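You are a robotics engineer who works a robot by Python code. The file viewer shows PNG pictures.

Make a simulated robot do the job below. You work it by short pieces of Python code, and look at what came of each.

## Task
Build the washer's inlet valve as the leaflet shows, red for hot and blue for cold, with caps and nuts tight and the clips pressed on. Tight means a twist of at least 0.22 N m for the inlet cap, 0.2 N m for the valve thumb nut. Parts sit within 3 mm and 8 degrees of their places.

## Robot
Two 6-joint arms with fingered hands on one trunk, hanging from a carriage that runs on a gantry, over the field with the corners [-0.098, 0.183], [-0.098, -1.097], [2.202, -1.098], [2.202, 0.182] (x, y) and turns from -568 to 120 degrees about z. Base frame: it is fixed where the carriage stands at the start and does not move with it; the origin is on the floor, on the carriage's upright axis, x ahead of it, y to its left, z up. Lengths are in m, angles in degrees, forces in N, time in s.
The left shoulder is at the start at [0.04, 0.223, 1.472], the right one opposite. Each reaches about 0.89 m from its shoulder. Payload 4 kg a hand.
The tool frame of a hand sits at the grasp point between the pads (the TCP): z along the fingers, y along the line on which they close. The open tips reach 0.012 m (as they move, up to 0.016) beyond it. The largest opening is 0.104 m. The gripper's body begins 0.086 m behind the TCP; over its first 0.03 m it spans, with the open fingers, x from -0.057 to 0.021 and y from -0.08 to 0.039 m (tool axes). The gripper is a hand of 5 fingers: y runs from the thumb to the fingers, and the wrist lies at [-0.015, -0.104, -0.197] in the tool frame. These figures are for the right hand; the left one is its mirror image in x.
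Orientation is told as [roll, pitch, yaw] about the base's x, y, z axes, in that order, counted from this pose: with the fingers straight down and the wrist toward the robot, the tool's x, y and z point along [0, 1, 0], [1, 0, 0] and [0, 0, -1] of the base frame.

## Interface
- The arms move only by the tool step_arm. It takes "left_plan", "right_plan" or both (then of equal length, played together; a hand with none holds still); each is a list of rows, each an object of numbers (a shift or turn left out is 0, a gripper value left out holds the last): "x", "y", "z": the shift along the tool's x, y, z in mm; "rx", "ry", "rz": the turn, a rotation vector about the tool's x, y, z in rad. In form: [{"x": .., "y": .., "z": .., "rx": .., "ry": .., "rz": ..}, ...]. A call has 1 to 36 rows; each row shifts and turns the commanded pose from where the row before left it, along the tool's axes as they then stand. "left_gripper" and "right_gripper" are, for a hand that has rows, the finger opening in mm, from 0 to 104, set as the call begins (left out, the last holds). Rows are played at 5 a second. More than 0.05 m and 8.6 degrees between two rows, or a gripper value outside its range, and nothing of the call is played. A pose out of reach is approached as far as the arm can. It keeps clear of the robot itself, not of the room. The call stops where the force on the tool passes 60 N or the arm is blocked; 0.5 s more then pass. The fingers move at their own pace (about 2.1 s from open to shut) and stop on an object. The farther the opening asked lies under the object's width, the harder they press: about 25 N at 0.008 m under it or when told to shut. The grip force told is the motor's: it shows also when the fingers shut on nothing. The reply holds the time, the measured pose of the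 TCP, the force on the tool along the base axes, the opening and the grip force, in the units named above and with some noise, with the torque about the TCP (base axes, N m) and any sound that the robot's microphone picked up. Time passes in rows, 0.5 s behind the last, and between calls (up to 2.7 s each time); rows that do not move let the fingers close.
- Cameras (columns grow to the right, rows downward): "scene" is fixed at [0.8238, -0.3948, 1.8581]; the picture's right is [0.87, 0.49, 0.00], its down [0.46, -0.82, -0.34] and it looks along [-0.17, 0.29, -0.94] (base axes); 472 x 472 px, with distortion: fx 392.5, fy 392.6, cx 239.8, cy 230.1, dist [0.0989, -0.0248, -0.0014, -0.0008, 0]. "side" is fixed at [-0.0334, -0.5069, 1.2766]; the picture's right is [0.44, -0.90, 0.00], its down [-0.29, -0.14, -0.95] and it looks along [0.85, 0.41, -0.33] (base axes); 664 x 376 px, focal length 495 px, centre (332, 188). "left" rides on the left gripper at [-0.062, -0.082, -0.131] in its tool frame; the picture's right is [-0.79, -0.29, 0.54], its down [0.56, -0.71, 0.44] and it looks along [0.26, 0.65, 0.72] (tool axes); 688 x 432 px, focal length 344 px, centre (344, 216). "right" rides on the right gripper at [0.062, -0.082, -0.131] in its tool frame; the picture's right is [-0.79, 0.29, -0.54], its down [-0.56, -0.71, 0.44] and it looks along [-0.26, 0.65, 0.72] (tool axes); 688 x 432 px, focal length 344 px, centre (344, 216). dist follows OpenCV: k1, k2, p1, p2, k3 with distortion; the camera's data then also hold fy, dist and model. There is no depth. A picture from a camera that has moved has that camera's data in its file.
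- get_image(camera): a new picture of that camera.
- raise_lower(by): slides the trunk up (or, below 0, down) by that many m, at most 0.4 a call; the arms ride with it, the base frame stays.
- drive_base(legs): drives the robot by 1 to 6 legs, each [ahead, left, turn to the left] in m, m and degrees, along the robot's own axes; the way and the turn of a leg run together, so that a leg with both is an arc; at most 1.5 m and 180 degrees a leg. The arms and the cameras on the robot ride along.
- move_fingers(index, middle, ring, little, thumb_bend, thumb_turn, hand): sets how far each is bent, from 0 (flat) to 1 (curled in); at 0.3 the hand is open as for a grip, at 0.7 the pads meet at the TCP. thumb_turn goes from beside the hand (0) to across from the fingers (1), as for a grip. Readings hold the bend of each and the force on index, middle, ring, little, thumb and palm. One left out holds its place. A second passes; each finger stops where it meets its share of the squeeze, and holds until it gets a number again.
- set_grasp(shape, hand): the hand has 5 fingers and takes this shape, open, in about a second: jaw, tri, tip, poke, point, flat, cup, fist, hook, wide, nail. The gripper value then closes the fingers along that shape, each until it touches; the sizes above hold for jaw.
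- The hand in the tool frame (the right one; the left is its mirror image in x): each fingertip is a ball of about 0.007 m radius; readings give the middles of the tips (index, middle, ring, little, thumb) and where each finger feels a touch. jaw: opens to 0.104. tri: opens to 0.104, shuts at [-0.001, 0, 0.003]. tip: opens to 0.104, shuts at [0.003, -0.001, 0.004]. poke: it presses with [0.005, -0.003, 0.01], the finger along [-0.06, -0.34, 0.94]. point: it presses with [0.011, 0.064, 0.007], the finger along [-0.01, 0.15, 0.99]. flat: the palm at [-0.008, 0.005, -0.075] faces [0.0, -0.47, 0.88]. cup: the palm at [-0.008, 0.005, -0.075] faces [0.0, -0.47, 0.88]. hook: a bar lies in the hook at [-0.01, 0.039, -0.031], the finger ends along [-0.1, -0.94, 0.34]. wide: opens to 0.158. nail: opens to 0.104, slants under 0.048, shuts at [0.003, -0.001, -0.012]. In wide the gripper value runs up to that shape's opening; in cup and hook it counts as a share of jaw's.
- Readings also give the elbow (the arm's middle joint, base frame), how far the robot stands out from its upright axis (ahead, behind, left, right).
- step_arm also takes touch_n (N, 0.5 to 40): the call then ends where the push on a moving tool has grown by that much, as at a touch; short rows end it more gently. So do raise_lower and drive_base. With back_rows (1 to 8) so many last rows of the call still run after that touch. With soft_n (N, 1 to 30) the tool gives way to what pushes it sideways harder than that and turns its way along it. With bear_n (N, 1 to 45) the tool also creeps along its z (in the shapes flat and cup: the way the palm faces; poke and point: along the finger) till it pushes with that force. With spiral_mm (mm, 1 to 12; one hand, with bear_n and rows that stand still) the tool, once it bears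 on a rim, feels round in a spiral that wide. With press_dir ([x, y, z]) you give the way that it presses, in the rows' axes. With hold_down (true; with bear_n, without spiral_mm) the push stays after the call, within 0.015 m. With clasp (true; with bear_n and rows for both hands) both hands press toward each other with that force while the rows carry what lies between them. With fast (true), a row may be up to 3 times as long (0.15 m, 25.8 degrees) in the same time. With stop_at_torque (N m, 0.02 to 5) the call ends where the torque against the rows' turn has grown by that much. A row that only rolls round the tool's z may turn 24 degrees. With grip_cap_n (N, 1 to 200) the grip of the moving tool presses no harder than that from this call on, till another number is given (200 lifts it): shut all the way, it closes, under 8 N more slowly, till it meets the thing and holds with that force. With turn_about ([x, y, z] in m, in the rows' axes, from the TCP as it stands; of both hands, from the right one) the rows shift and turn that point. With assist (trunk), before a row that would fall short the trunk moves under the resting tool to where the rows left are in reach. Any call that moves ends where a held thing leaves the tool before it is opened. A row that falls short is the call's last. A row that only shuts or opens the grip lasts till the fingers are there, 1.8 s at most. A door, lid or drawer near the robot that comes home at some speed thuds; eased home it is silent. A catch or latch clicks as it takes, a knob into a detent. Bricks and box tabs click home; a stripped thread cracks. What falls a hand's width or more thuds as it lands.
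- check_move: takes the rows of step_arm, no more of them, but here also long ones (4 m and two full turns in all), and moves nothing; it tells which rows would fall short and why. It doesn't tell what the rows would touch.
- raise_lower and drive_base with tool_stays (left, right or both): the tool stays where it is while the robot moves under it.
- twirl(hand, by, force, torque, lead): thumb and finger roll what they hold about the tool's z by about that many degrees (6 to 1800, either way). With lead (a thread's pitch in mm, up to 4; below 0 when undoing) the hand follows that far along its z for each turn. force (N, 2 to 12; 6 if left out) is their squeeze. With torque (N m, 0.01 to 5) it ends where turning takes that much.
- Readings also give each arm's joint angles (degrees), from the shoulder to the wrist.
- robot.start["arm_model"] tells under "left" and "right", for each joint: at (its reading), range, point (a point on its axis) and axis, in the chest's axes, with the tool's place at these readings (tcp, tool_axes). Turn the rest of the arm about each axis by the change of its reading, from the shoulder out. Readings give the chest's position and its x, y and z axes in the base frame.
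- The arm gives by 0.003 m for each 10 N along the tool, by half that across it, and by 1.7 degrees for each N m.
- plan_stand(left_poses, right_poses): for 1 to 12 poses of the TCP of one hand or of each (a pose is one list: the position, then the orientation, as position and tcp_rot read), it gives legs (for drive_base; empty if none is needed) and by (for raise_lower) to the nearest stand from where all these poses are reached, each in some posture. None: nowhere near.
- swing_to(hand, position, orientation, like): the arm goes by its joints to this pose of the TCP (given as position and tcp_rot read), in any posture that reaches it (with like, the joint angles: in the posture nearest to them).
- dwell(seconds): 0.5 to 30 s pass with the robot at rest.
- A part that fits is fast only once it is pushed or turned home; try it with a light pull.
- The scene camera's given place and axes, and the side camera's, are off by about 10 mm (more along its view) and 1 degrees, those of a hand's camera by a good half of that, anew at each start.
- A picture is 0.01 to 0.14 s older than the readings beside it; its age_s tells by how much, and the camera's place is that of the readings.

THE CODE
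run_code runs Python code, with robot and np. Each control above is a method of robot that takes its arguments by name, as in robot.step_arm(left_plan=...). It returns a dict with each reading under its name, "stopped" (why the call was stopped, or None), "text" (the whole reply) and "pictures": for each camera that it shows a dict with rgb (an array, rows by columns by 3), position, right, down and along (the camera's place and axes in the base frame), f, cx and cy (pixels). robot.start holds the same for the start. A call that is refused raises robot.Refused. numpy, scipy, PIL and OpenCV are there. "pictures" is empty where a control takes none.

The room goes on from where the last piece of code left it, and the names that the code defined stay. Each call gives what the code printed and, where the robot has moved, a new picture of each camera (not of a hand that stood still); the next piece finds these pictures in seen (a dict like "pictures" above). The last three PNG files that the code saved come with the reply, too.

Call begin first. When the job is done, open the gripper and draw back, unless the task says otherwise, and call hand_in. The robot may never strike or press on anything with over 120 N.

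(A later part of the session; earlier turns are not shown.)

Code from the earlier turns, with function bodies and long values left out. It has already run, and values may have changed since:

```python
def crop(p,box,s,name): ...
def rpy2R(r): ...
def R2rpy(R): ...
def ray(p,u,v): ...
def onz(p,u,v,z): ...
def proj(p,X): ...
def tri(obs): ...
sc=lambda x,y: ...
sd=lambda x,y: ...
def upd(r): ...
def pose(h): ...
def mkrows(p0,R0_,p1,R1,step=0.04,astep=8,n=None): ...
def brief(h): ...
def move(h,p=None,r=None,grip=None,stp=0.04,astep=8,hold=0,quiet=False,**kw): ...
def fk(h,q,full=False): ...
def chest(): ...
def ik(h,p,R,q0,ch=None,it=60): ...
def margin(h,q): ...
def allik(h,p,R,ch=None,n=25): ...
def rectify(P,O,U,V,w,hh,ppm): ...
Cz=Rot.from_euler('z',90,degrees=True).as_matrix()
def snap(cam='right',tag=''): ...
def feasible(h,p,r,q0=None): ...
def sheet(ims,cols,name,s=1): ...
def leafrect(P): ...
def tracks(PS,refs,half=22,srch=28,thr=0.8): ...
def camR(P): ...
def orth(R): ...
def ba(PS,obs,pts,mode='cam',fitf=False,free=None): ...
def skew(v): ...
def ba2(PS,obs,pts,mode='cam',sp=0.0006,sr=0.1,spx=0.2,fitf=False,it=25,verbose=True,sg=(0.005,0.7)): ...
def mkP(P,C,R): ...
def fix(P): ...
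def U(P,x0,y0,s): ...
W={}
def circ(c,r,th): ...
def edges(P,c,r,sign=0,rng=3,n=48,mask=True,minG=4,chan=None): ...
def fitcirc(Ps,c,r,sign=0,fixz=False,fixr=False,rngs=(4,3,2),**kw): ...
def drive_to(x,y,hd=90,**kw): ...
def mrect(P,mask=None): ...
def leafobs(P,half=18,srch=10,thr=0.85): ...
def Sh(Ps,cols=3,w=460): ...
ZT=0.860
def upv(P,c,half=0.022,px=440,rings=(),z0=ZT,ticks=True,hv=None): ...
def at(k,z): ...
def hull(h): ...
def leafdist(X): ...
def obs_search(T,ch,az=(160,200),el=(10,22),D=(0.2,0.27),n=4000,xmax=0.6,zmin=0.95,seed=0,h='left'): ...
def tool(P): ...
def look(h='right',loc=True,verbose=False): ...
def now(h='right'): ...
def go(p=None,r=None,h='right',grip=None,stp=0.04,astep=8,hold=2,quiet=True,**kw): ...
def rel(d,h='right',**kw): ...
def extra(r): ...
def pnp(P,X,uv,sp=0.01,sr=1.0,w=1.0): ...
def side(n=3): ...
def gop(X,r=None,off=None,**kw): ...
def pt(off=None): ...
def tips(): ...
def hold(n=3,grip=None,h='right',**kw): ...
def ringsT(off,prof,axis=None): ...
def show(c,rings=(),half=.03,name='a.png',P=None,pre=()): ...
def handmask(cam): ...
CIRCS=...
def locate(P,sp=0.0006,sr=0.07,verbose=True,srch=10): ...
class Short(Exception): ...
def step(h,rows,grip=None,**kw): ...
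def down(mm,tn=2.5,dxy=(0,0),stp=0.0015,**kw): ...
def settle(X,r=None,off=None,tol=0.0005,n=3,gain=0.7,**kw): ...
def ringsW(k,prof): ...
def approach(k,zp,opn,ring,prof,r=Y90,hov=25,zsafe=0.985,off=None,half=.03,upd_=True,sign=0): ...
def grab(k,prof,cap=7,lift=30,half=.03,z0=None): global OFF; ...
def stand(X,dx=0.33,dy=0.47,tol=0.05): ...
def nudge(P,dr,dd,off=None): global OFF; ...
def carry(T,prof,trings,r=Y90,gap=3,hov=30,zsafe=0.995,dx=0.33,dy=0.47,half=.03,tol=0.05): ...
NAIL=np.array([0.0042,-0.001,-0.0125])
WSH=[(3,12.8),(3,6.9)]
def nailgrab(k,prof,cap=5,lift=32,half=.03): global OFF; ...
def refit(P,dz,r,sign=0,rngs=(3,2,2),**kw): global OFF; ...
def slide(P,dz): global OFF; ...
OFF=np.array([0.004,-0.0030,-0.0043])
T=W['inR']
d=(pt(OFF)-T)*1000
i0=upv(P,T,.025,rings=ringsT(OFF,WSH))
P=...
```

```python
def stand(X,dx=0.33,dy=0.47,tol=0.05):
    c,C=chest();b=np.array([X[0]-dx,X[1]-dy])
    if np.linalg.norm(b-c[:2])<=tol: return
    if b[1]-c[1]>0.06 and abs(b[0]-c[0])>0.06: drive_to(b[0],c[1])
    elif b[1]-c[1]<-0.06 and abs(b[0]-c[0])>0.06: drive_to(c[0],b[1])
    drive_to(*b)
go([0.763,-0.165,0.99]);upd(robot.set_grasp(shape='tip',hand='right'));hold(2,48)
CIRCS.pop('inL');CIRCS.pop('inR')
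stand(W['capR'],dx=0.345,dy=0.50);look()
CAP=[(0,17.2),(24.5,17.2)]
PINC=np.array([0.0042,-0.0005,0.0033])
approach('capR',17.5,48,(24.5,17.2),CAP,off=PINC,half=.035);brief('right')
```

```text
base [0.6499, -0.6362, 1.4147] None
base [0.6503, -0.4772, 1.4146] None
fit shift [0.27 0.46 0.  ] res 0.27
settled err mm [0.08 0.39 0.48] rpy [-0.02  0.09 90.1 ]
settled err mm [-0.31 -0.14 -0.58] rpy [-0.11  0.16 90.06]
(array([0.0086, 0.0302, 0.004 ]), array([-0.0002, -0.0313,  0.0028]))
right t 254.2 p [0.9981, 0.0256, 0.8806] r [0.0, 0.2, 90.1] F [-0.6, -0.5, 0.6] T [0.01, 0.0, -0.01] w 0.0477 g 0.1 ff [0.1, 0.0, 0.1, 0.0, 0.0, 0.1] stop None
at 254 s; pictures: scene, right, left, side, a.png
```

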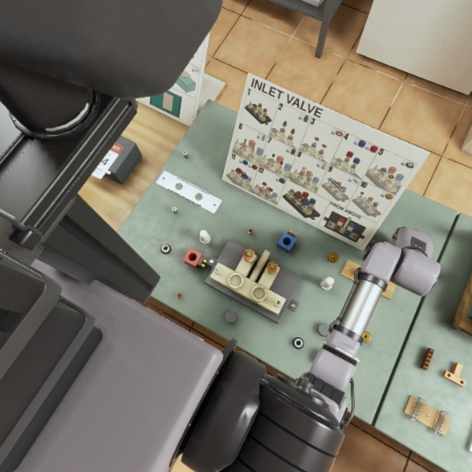

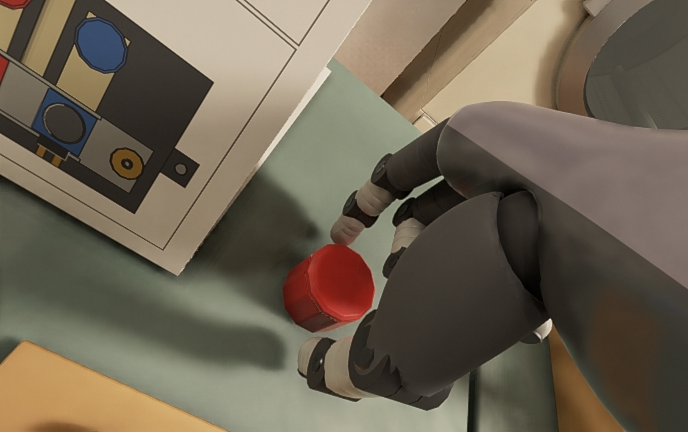

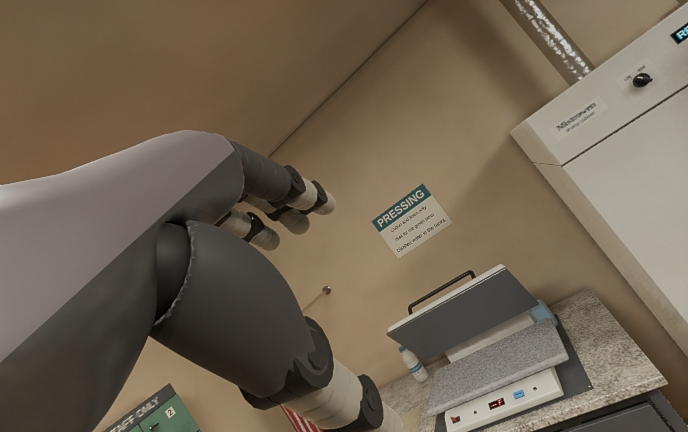

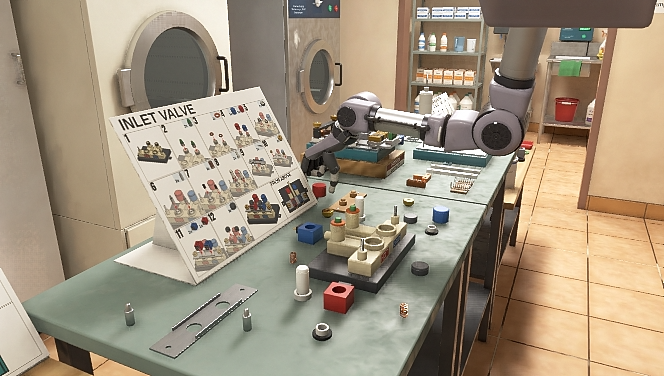

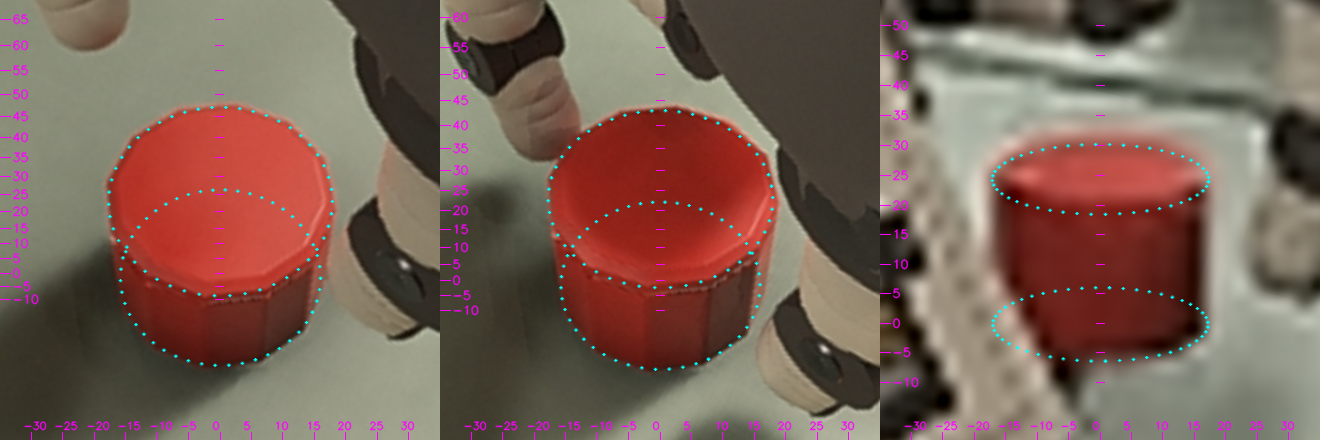

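```python
CAP=[(0,17.2),(25,17.2)]
P=grab('capR',CAP,cap=10,half=.035)
refit(P,25,17.2)
show(pt(OFF)+[0,0,.012],ringsT(OFF,CAP),P=P,half=.035);
```

```text
right t 256.5 p [0.9979, 0.0256, 0.8807] r [0.0, 0.2, 90.1] F [0.0, 0.4, -0.1] T [0.0, -0.02, 0.0] w 0.0308 g 10.4 ff [8.5, 0.0, 0.1, 0.0, 8.6, 0.0] stop None
(array([0.0079, 0.0186, 0.0039]), array([ 0.0005, -0.0242,  0.0035])) ['right_touch: [[0.0068, 0.0142, 0.0044], -, -, -, [-0.0003, -0.0192, 0.0028]]']
OFF [ 0.0039 -0.0003  0.0202]
right t 257.8 p [1.0, 0.0234, 0.9102] r [0.0, 0.2, 90.1] F [0.3, -0.7, 0.9] T [0.02, -0.05, -0.01] w 0.0308 g 10.0 ff [8.5, 0.0, 0.1, 0.1, 8.6, 0.1] stop None
refit [ 1.06 -0.88  0.  ] 0.51
OFF [ 0.0029 -0.0012  0.0202]
at 258 s; pictures: scene, right, side, b.png, a.png
```

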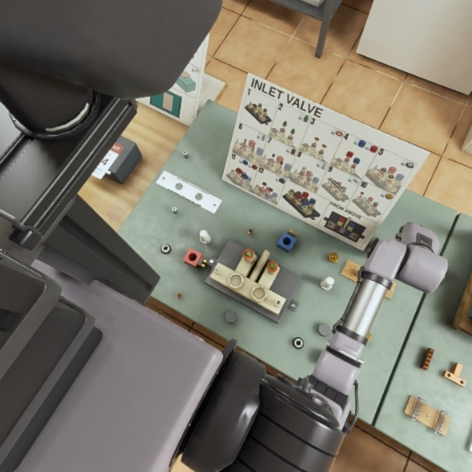

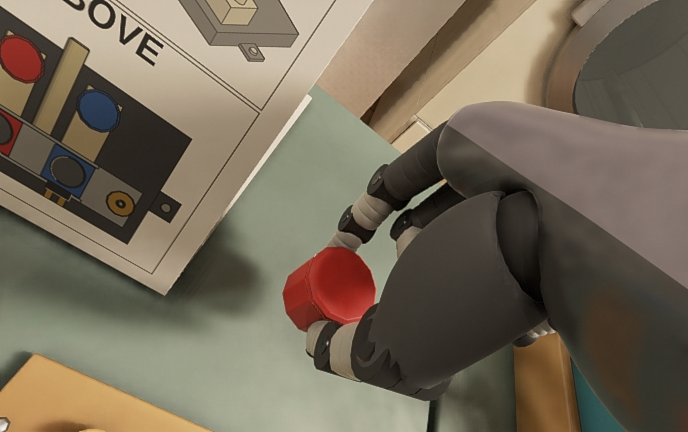

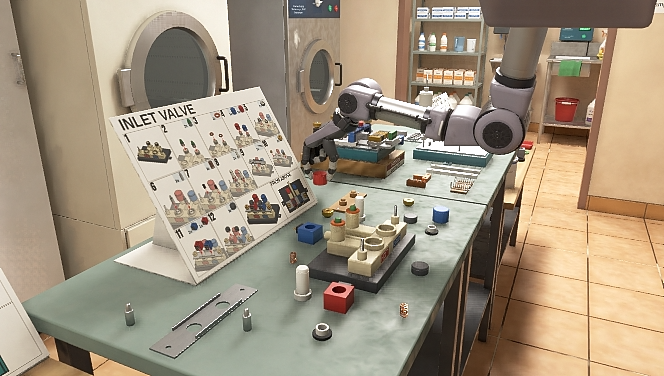

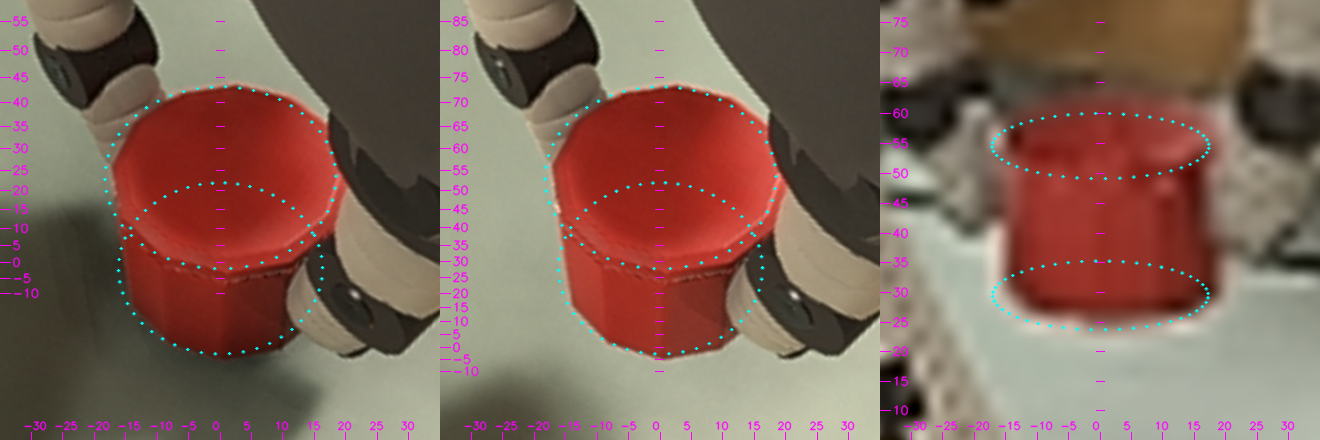

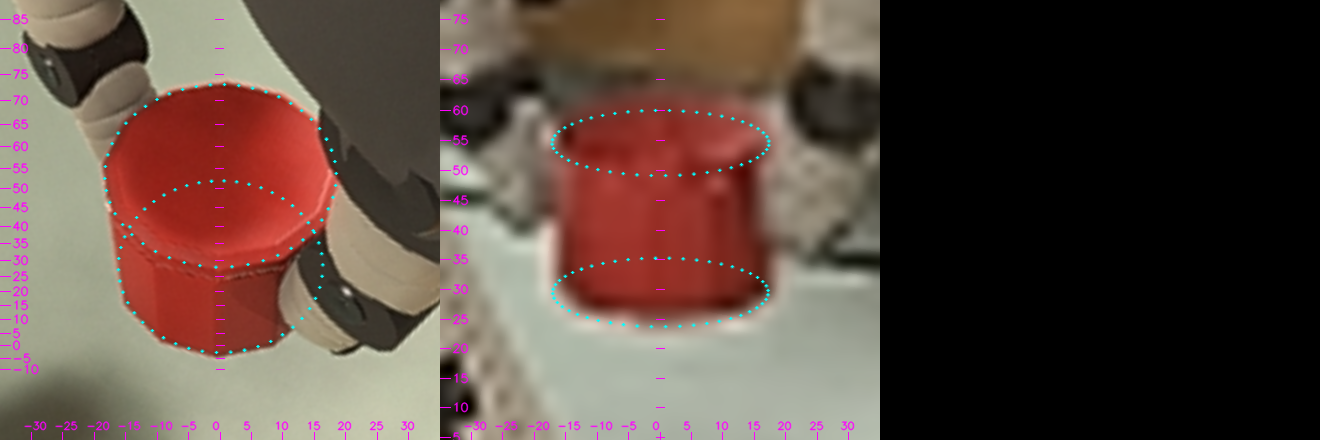

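```python
for dx,dy in[(0.33,0.47),(0.36,0.50),(0.38,0.53),(0.40,0.50)]:
    ch=(np.array([W['inL'][0]-dx,W['inL'][1]-dy,1.414]),Cz);print(dx,dy)
    for yaws in([90,110,130,150,170],[70,50,30,10,-10]):
        q=np.array([0,10,0,105,10,-65,0.]);o=[]
        for yw in yaws:
            q,e=ik('right',W['inL']+[0,0,.015],rpy2R([0,0,yw]),q,ch);o.append((yw,round(e*1000),q[[1,3,4,5,6]].round().astype(int).tolist()))
        print(o)
T=W['inL']+[0,0,.012]
P=carry(T,CAP,[(W['inL']+[0,0,.003],.0128),(T,.0053)],zsafe=0.99,dx=0.36,dy=0.50,half=.035,gap=-6,hov=15)
```

```text
0.33 0.47
[(90, 0, [13, 110, 11, -71, 5]), (110, 0, [21, 109, 30, -71, -13]), (130, 0, [26, 105, 47, -75, -33]), (150, 0, [28, 99, 59, -84, -53]), (170, 0, [26, 90, 63, -97, -72])]
[(70, 0, [5, 108, -8, -72, 22]), (50, 0, [-1, 103, -25, -76, 39]), (30, 0, [-5, 97, -37, -83, 58]), (10, 0, [-7, 89, -43, -92, 76]), (-10, 0, [-7, 81, -44, -103, 94])]
0.36 0.5
[(90, 0, [17, 103, 15, -69, 4]), (110, 0, [24, 102, 34, -69, -16]), (130, 0, [28, 97, 51, -74, -37]), (150, 0, [29, 89, 60, -85, -58]), (170, 0, [26, 79, 62, -97, -78])]
[(70, 0, [10, 102, -3, -71, 23]), (50, 0, [4, 98, -20, -75, 41]), (30, 0, [0, 91, -32, -82, 59]), (10, 0, [-2, 83, -38, -91, 77]), (-10, 0, [-2, 74, -39, -101, 95])]
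0.38 0.53
[(90, 0, [19, 96, 18, -67, 2]), (110, 0, [24, 94, 36, -69, -19]), (130, 0, [28, 88, 51, -75, -41]), (150, 0, [28, 78, 59, -85, -63]), (170, 0, [25, 66, 59, -97, -85])]
[(70, 0, [12, 95, -1, -69, 22]), (50, 0, [7, 91, -17, -74, 41]), (30, 0, [3, 84, -29, -81, 60]), (10, 0, [1, 76, -36, -89, 78]), (-10, 0, [0, 66, -37, -98, 96])]
0.4 0.5
[(90, 0, [24, 101, 22, -66, 5]), (110, 0, [30, 99, 41, -66, -17]), (130, 0, [33, 93, 57, -72, -40]), (150, 0, [33, 84, 65, -84, -62]), (170, 0, [30, 73, 65, -97, -83])]
[(70, 0, [17, 100, 3, -69, 24]), (50, 0, [11, 97, -13, -75, 42]), (30, 0, [6, 91, -25, -82, 59]), (10, 0, [4, 83, -33, -91, 76]), (-10, 0, [3, 74, -35, -100, 94])]
base [0.6495, -0.6664, 1.4149] None
base [0.3358, -0.6679, 1.4147] None
loc n 65 0 d [0.08 0.74 0.18] [-0.01 -0.02  0.05]
settled err mm [-0.17  0.31  0.66] rpy [-0.06  0.06 90.08]
settled err mm [ 0.16  0.03 -0.02] rpy [-0.06  0.04 90.13]
right t 267.8 p [0.6997, -0.1663, 0.9606] r [-0.1, 0.0, 90.0] F [1.3, 0.0, -0.2] T [0.0, -0.01, -0.05] w 0.0308 g 10.0 ff [8.4, 0.0, 0.0, 0.0, 8.5, 0.0] stop None
at 268 s; pictures: scene, right, left, side, a.png
```

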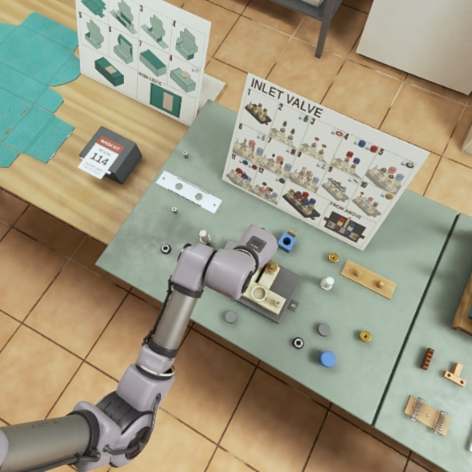

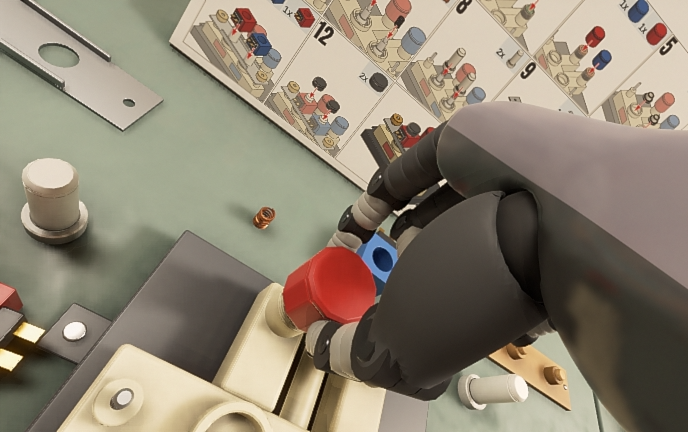

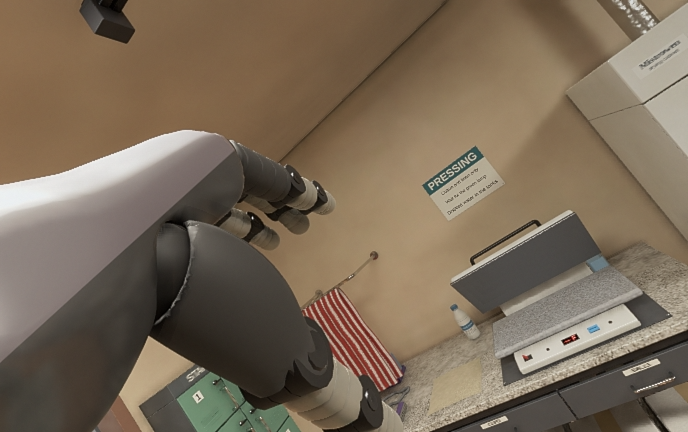

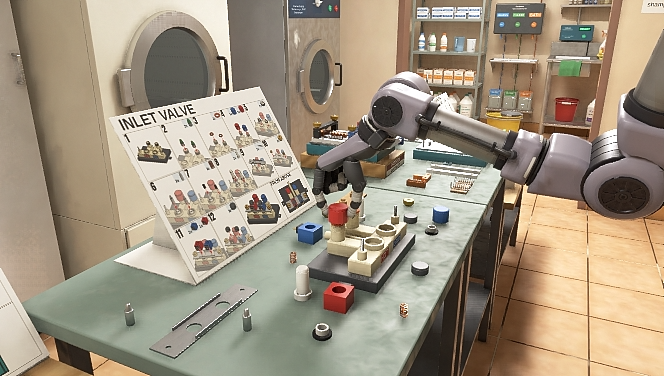

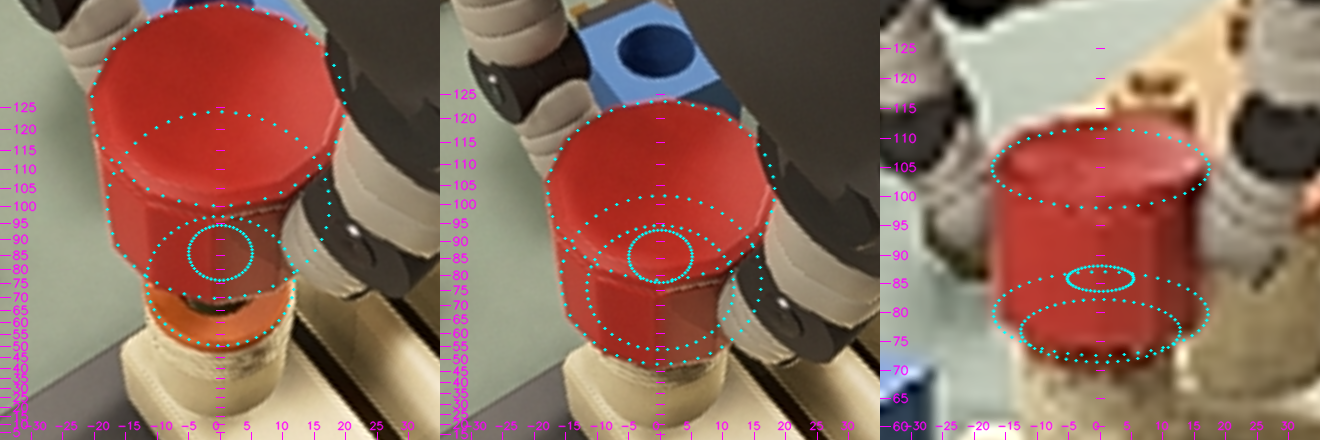

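```python
T=W['inL']
r=down(18,tn=2.5,stp=0.001);P=look();d=(pt(OFF)-T)*1000;print(d)
show(T,ringsT(OFF,CAP),P=P,half=.035);
```

```text
right t 271.1 p [0.6984, -0.1665, 0.9478] r [0.0, -0.1, 90.0] F [-0.5, 1.0, 0.0] T [0.02, 0.0, -0.01] w 0.0301 g 10.0 ff [9.9, 0.0, 0.1, 0.0, 7.8, 0.0] stop stopped in row 14 (right hand): the force on the tool changed by as much as was asked; the commanded pose now lies on the row's line, as far along as the tool got
[-0.2123  0.0525 -5.2686]
at 271 s; pictures: scene, right, side, a.png
```

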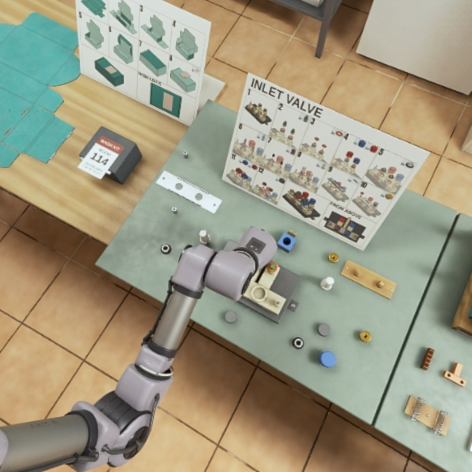

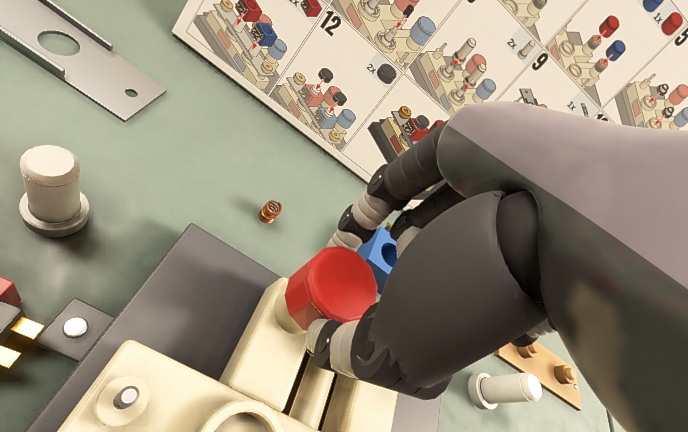

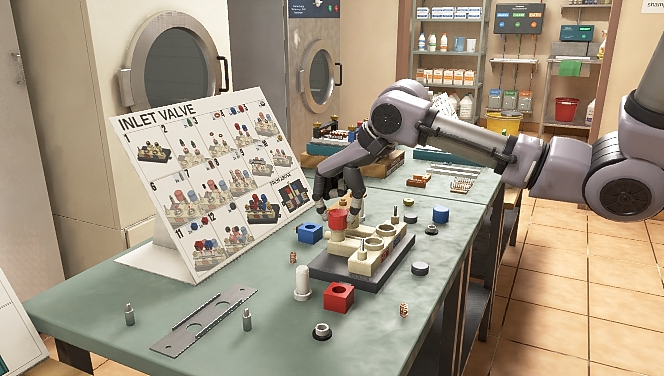

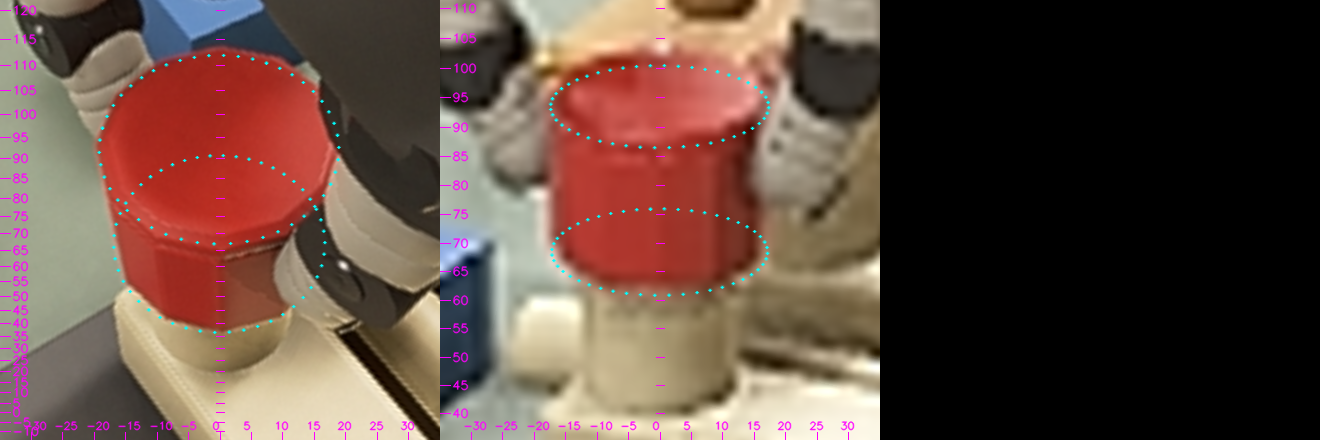

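```python
def turn(deg,about,per=5,hold_=2,**kw):
    n=int(np.ceil(abs(deg)/per));rows=[{'rz':float(np.radians(deg)/n)}]*n+[{'x':0}]*hold_
    r=step('right',rows,turn_about=[float(about[0]),float(about[1]),0.0],**kw);brief('right');return r
r=turn(80,OFF,bear_n=3,stop_at_torque=0.15);extra(r)
P=look();print((pt(OFF)-T)*1000,tips())
show(T,ringsT(OFF,CAP),P=P,half=.035);
```

```text
right t 274.9 p [0.6973, -0.1702, 0.9474] r [0.0, 0.1, 9.7] F [-1.2, -0.1, 3.4] T [-0.02, 0.05, 0.07] w 0.03 g 10.0 ff [8.6, 0.1, 0.0, 0.0, 9.8, 0.0] stop None
right joints allow a turn about the tool's z of: [50.0, -190.0]
[ 0.303   0.1677 -7.2342] (array([0.007 , 0.0178, 0.0041]), array([ 0.0005, -0.0246,  0.0018]))
at 275 s; pictures: scene, right, side, a.png
```

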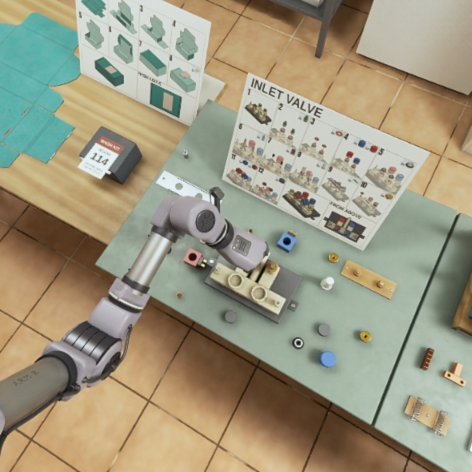

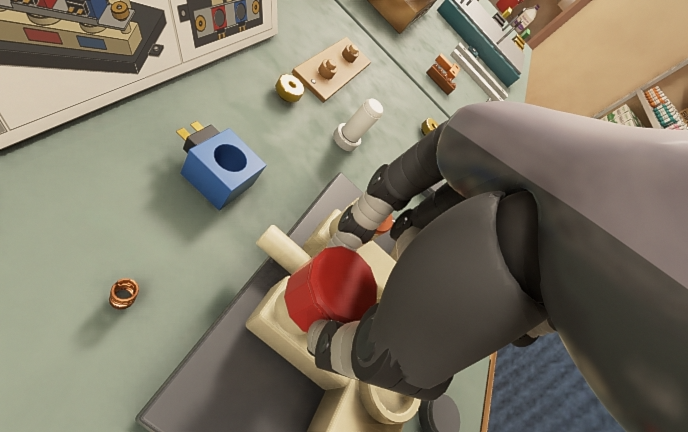

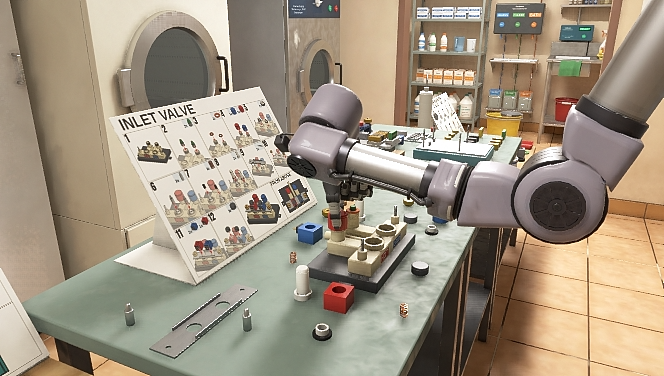

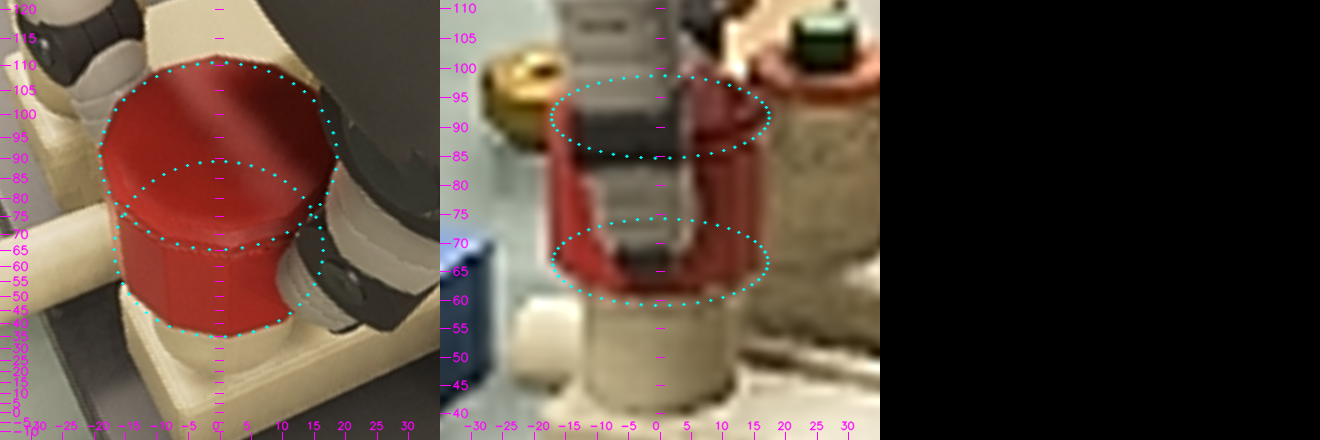

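```python
def regrip(axisxy,zp,yaw,opn,cap,off=PINC):
    hold(4,opn);look()
    X=np.r_[axisxy[:2],zp];y0=R2rpy(now()[1])[2]
    gop(X,None,off,stp=0.004,hold=0)
    d=(y0-yaw+180)%360-180
    n=int(np.ceil(abs(d)/8))
    if n: 
        r=step('right',[{'rz':float(np.radians(d)/n)}]*n+[{'x':0}]*2,turn_about=[float(off[0]),float(off[1]),0.0],touch_n=3)
        if r['stopped']: raise Short(r['stopped'])
    P=settle(X,[0,0,yaw],off,tol=0.0008,n=2)
    hold(6,0,grip_cap_n=cap);brief('right');P=look()
    p,R=now();return R.T@(X-p),P
ab,P=regrip(T,ZT+0.085,140,44,14);print(ab)
i0=upv(P,T,.035,rings=[(T+[0,0,.019],.0172)])
r=turn(120,ab,bear_n=3,stop_at_torque=0.17);extra(r)
P=look();print((pt(ab)-T)*1000,tips())
show(T,[(T+[0,0,.019],.0172)],P=P,half=.035,pre=[i0]);
```

```text
settled err mm [ 0.07  0.13 -0.41] rpy [  0.04  -0.23 140.16]
right t 284.7 p [0.6966, -0.1643, 0.9479] r [0.1, -0.4, 140.1] F [-2.2, -0.1, -0.4] T [0.02, 0.02, 0.0] w 0.0276 g 14.2 ff [13.6, 0.0, 0.0, 0.0, 12.2, 0.0] stop None
[ 0.0038 -0.0009  0.0027]
right t 290.1 p [0.6986, -0.1703, 0.9459] r [0.4, -0.2, 20.3] F [0.5, -2.7, 3.0] T [0.01, 0.01, 0.04] w 0.0268 g 13.9 ff [13.4, 0.0, 0.0, 0.0, 14.8, 0.0] stop None
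right joints allow a turn about the tool's z of: [60.0, -180.0]
[0.1938 0.3802 9.5229] (array([0.0075, 0.0191, 0.0038]), array([-0.0004, -0.0234,  0.0035]))
at 290 s; pictures: scene, right, side, a.png
```

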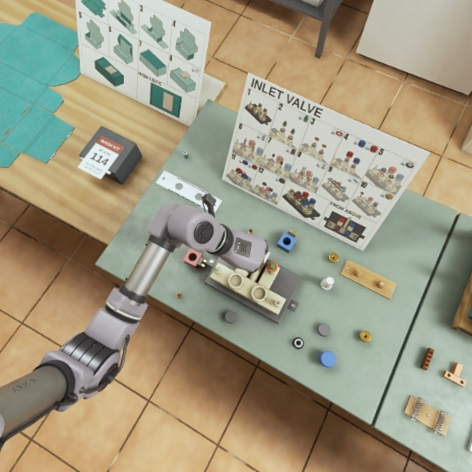

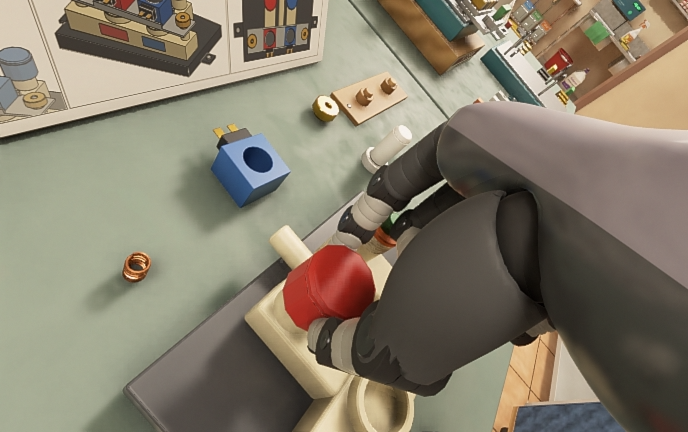

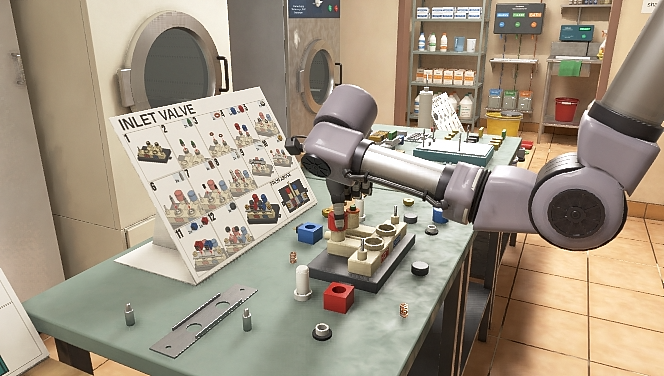

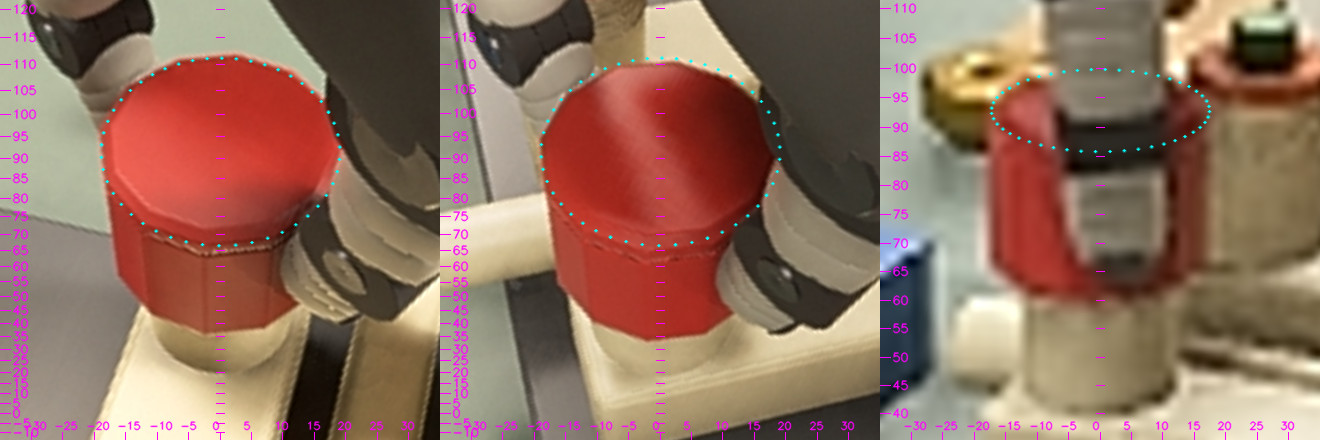

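```python
for i in range(2):
    ab,P=regrip(T,ZT+0.084,140,44,11)
    r=turn(120,ab,per=4,bear_n=3,stop_at_torque=0.15);extra(r)
    P=look();print((pt(ab)-T)*1000,tips())
    if r['stopped']: break
show(T,[(T+[0,0,.017],.0172)],P=P,half=.035);
```

```text
settled err mm [ 0.17 -0.11  0.62] rpy [ -0.13  -0.18 140.01]
right t 298.5 p [0.6971, -0.1633, 0.9472] r [-0.1, -0.2, 140.0] F [-2.1, 0.1, -0.7] T [-0.04, -0.02, 0.01] w 0.0292 g 11.3 ff [10.6, 0.0, 0.0, 0.0, 8.8, 0.1] stop None
right t 305.2 p [0.6982, -0.1701, 0.9447] r [0.2, 0.0, 20.0] F [0.1, -1.1, 2.8] T [0.04, 0.0, 0.06] w 0.0292 g 10.8 ff [10.2, 0.1, 0.0, 0.0, 10.7, 0.0] stop None
right joints allow a turn about the tool's z of: [60.0, -180.0]
[0.9171 0.6922 7.7332] (array([0.0072, 0.0193, 0.0036]), array([-0.0013, -0.0242,  0.0018]))
settled err mm [ 0.35  0.41 -0.26] rpy [  0.01  -0.13 140.06]
right t 315.2 p [0.6973, -0.1642, 0.9456] r [0.0, -0.2, 140.0] F [-0.5, -0.3, 0.2] T [0.01, 0.02, -0.03] w 0.0303 g 11.3 ff [10.4, 0.1, 0.0, 0.0, 9.5, 0.1] stop None
right t 321.8 p [0.698, -0.1714, 0.9449] r [0.1, -0.2, 19.7] F [1.7, 0.2, 1.5] T [0.0, -0.02, 0.02] w 0.03 g 10.9 ff [10.5, 0.0, 0.1, 0.0, 9.7, 0.0] stop None
right joints allow a turn about the tool's z of: [60.0, -180.0]
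[0.2983 0.4924 8.2339] (array([0.0068, 0.0193, 0.0039]), array([-0.0015, -0.0226,  0.0025]))
at 322 s; pictures: scene, right, side, a.png
```

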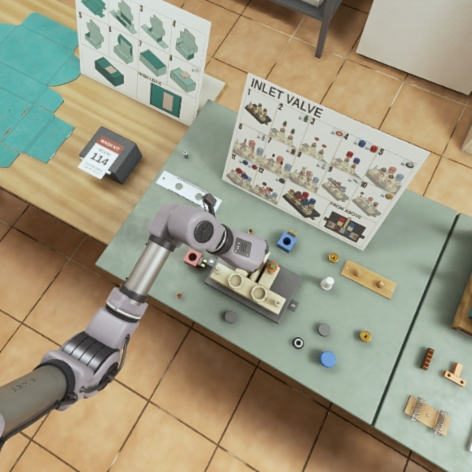

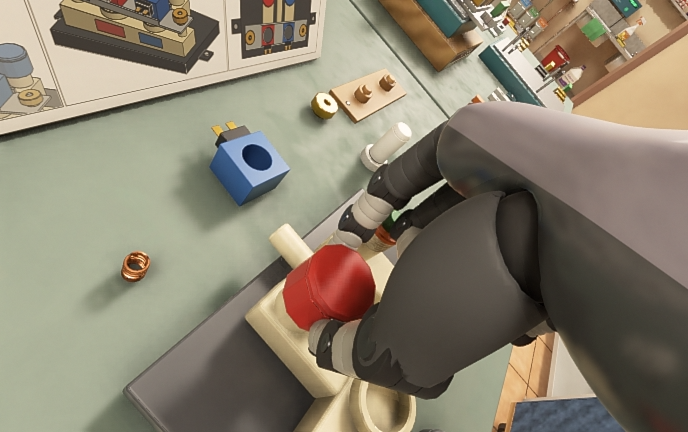

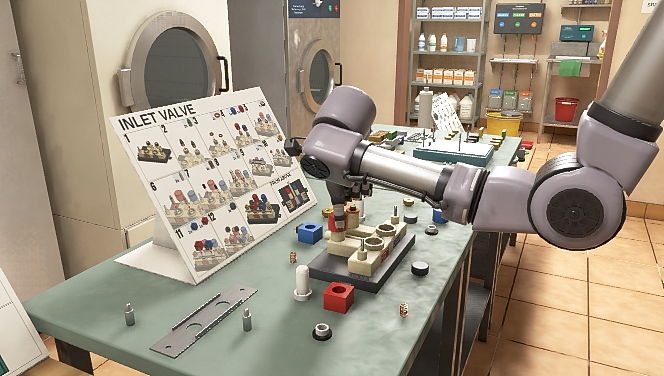

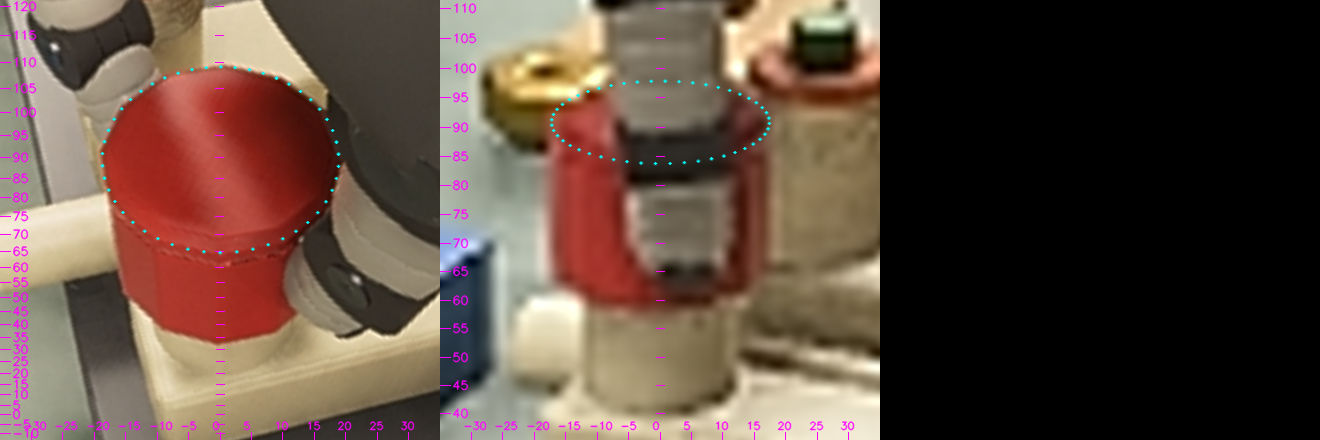

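```python
for i in range(3):
    ab,P=regrip(T,ZT+0.083,140,44,11)
    r=turn(120,ab,per=4,bear_n=3,stop_at_torque=0.15);extra(r)
    P=look();print((pt(ab)-T)*1000,tips())
    if r['stopped']: break
show(T,[(T+[0,0,.015],.0172)],P=P,half=.035);
```

```text
settled err mm [-0.31 -0.22  0.38] rpy [  0.11  -0.32 139.91]
right t 331.1 p [0.6967, -0.1641, 0.9453] r [0.2, -0.4, 139.9] F [-0.2, -1.8, 0.7] T [0.0, 0.01, 0.02] w 0.0288 g 11.6 ff [10.2, 0.0, 0.1, 0.1, 9.6, 0.1] stop None
right t 337.7 p [0.6974, -0.1705, 0.9441] r [-0.1, -0.1, 19.7] F [0.5, -0.5, 3.0] T [0.03, 0.01, 0.03] w 0.0291 g 11.3 ff [10.5, 0.1, 0.0, 0.0, 10.2, 0.0] stop None
right joints allow a turn about the tool's z of: [60.0, -180.0]
[0.4082 0.6405 7.3659] (array([0.0075, 0.0187, 0.0035]), array([ 0.    , -0.0237,  0.0029]))
settled err mm [-0.04 -0.43 -0.05] rpy [  0.3   -0.3  140.26]
right t 346.7 p [0.6976, -0.164, 0.9458] r [0.3, -0.4, 140.3] F [-1.2, 0.9, -0.2] T [0.03, 0.0, 0.0] w 0.0317 g 11.3 ff [10.2, 0.1, 0.0, 0.0, 8.5, 0.0] stop None
right t 353.3 p [0.6987, -0.171, 0.9445] r [0.2, -0.1, 20.2] F [1.8, -3.6, 3.4] T [-0.01, 0.0, 0.05] w 0.0309 g 11.0 ff [9.9, 0.0, 0.0, 0.0, 11.1, 0.1] stop None
right joints allow a turn about the tool's z of: [60.0, -180.0]
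[ 1.1251 -0.2606  6.9514] (array([0.0074, 0.0192, 0.004 ]), array([-0.0012, -0.0247,  0.0022]))
settled err mm [-0.3   0.34 -0.36] rpy [ -0.04   0.02 140.  ]
right t 363.1 p [0.6966, -0.1628, 0.9456] r [0.0, 0.0, 140.0] F [-0.3, -0.6, 0.3] T [-0.01, 0.06, -0.03] w 0.0281 g 10.6 ff [9.9, 0.0, 0.0, 0.0, 9.8, 0.0] stop None
right t 369.7 p [0.6979, -0.1705, 0.9446] r [0.1, -0.1, 20.0] F [-0.8, -0.7, 2.0] T [-0.03, 0.05, 0.07] w 0.0296 g 11.2 ff [9.9, 0.0, 0.0, 0.1, 11.0, 0.1] stop None
right joints allow a turn about the tool's z of: [60.0, -180.0]
[0.467  0.5703 7.1569] (array([0.0078, 0.0189, 0.0043]), array([-0.0011, -0.0233,  0.0026]))
at 370 s; pictures: scene, side, a.png
```

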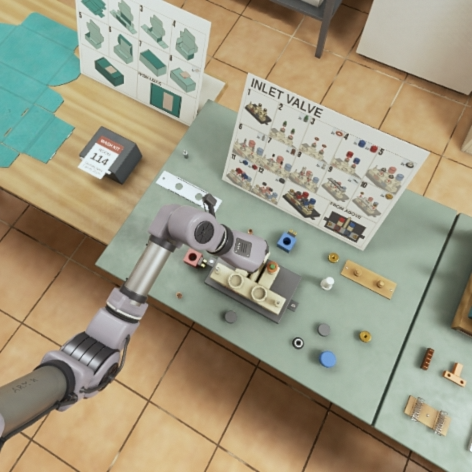

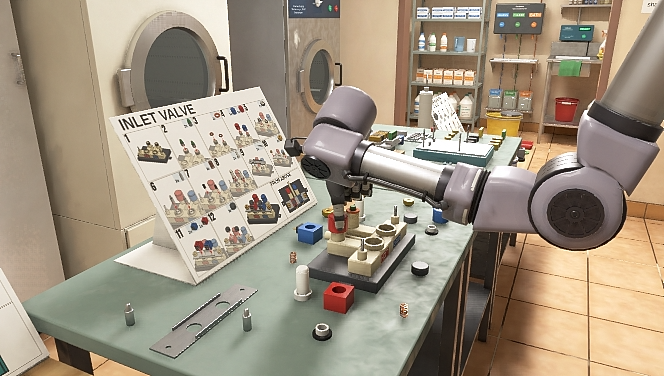

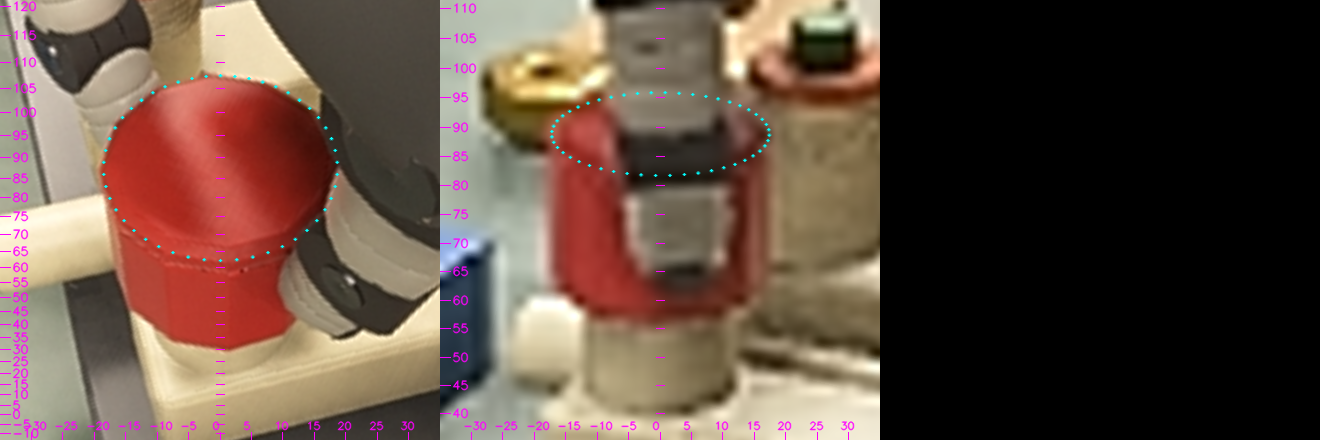

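```python
for i in range(3):
    ab,P=regrip(T,ZT+0.081,140,44,11)
    r=turn(120,ab,per=4,bear_n=3,stop_at_torque=0.15);extra(r)
    P=look();print((pt(ab)-T)*1000,tips())
    if r['stopped']: break
show(T,[(T+[0,0,.014],.0172)],P=P,half=.035);
```

```text
settled err mm [-0.03 -0.65  0.31] rpy [ -0.18   0.03 140.06]
right t 378.2 p [0.6968, -0.1644, 0.9434] r [-0.1, 0.0, 140.0] F [-1.1, 0.9, 0.3] T [0.04, 0.02, 0.01] w 0.0317 g 6.3 ff [4.4, 0.1, 0.0, 0.0, 3.6, 0.0] stop None
right t 384.8 p [0.6966, -0.1705, 0.9429] r [0.2, -0.2, 20.0] F [0.2, -0.9, 3.5] T [0.02, 0.04, 0.07] w 0.0282 g 10.9 ff [10.1, 0.0, 0.0, 0.0, 10.8, 0.0] stop None
right joints allow a turn about the tool's z of: [60.0, -180.0]
[-0.1419  0.6082  5.2253] (array([0.0065, 0.0194, 0.0035]), array([-0.0012, -0.022 ,  0.003 ]))
settled err mm [-0.12 -0.5  -0.02] rpy [ -0.06  -0.1  139.9 ]
right t 393.4 p [0.6968, -0.1643, 0.9431] r [-0.1, -0.2, 139.9] F [-1.7, -0.1, -0.3] T [0.01, 0.03, -0.05] w 0.0299 g 10.5 ff [9.7, 0.1, 0.0, 0.0, 9.2, 0.0] stop None
right t 400.2 p [0.6987, -0.1698, 0.9427] r [0.0, 0.0, 19.8] F [0.6, -2.9, 2.7] T [0.01, 0.0, 0.04] w 0.0292 g 10.9 ff [9.5, 0.1, 0.0, 0.0, 9.9, 0.0] stop None
right joints allow a turn about the tool's z of: [60.0, -180.0]
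[0.4673 0.63   5.1931] (array([0.0067, 0.0189, 0.0042]), array([-0.0008, -0.0233,  0.003 ]))
settled err mm [-0.21  0.61 -0.52] rpy [  0.    -0.18 140.05]
right t 410.6 p [0.6973, -0.1628, 0.9427] r [0.0, -0.2, 139.9] F [-0.8, -0.9, -0.6] T [-0.01, 0.01, 0.0] w 0.0293 g 11.0 ff [9.6, 0.0, 0.0, 0.0, 9.7, 0.0] stop None
right t 414.8 p [0.6991, -0.1659, 0.9436] r [0.2, 0.2, 93.7] F [0.2, -0.4, 1.6] T [0.02, 0.0, 0.14] w 0.0286 g 11.4 ff [11.4, 0.1, 0.0, 0.0, 11.5, 0.0] stop stopped in row 13 (right hand): the torque grew by the amount asked; the commanded pose is now the measured one
right joints allow a turn about the tool's z of: [140.0, -110.0] | stopped in row 13 (right hand): the torque grew by the amount asked; the commanded pose is now the measured one
[-0.4102  0.4325  6.5494] (array([0.0064, 0.0205, 0.0039]), array([-0.0011, -0.022 ,  0.0023]))
at 415 s; pictures: scene, right, side, a.png
```

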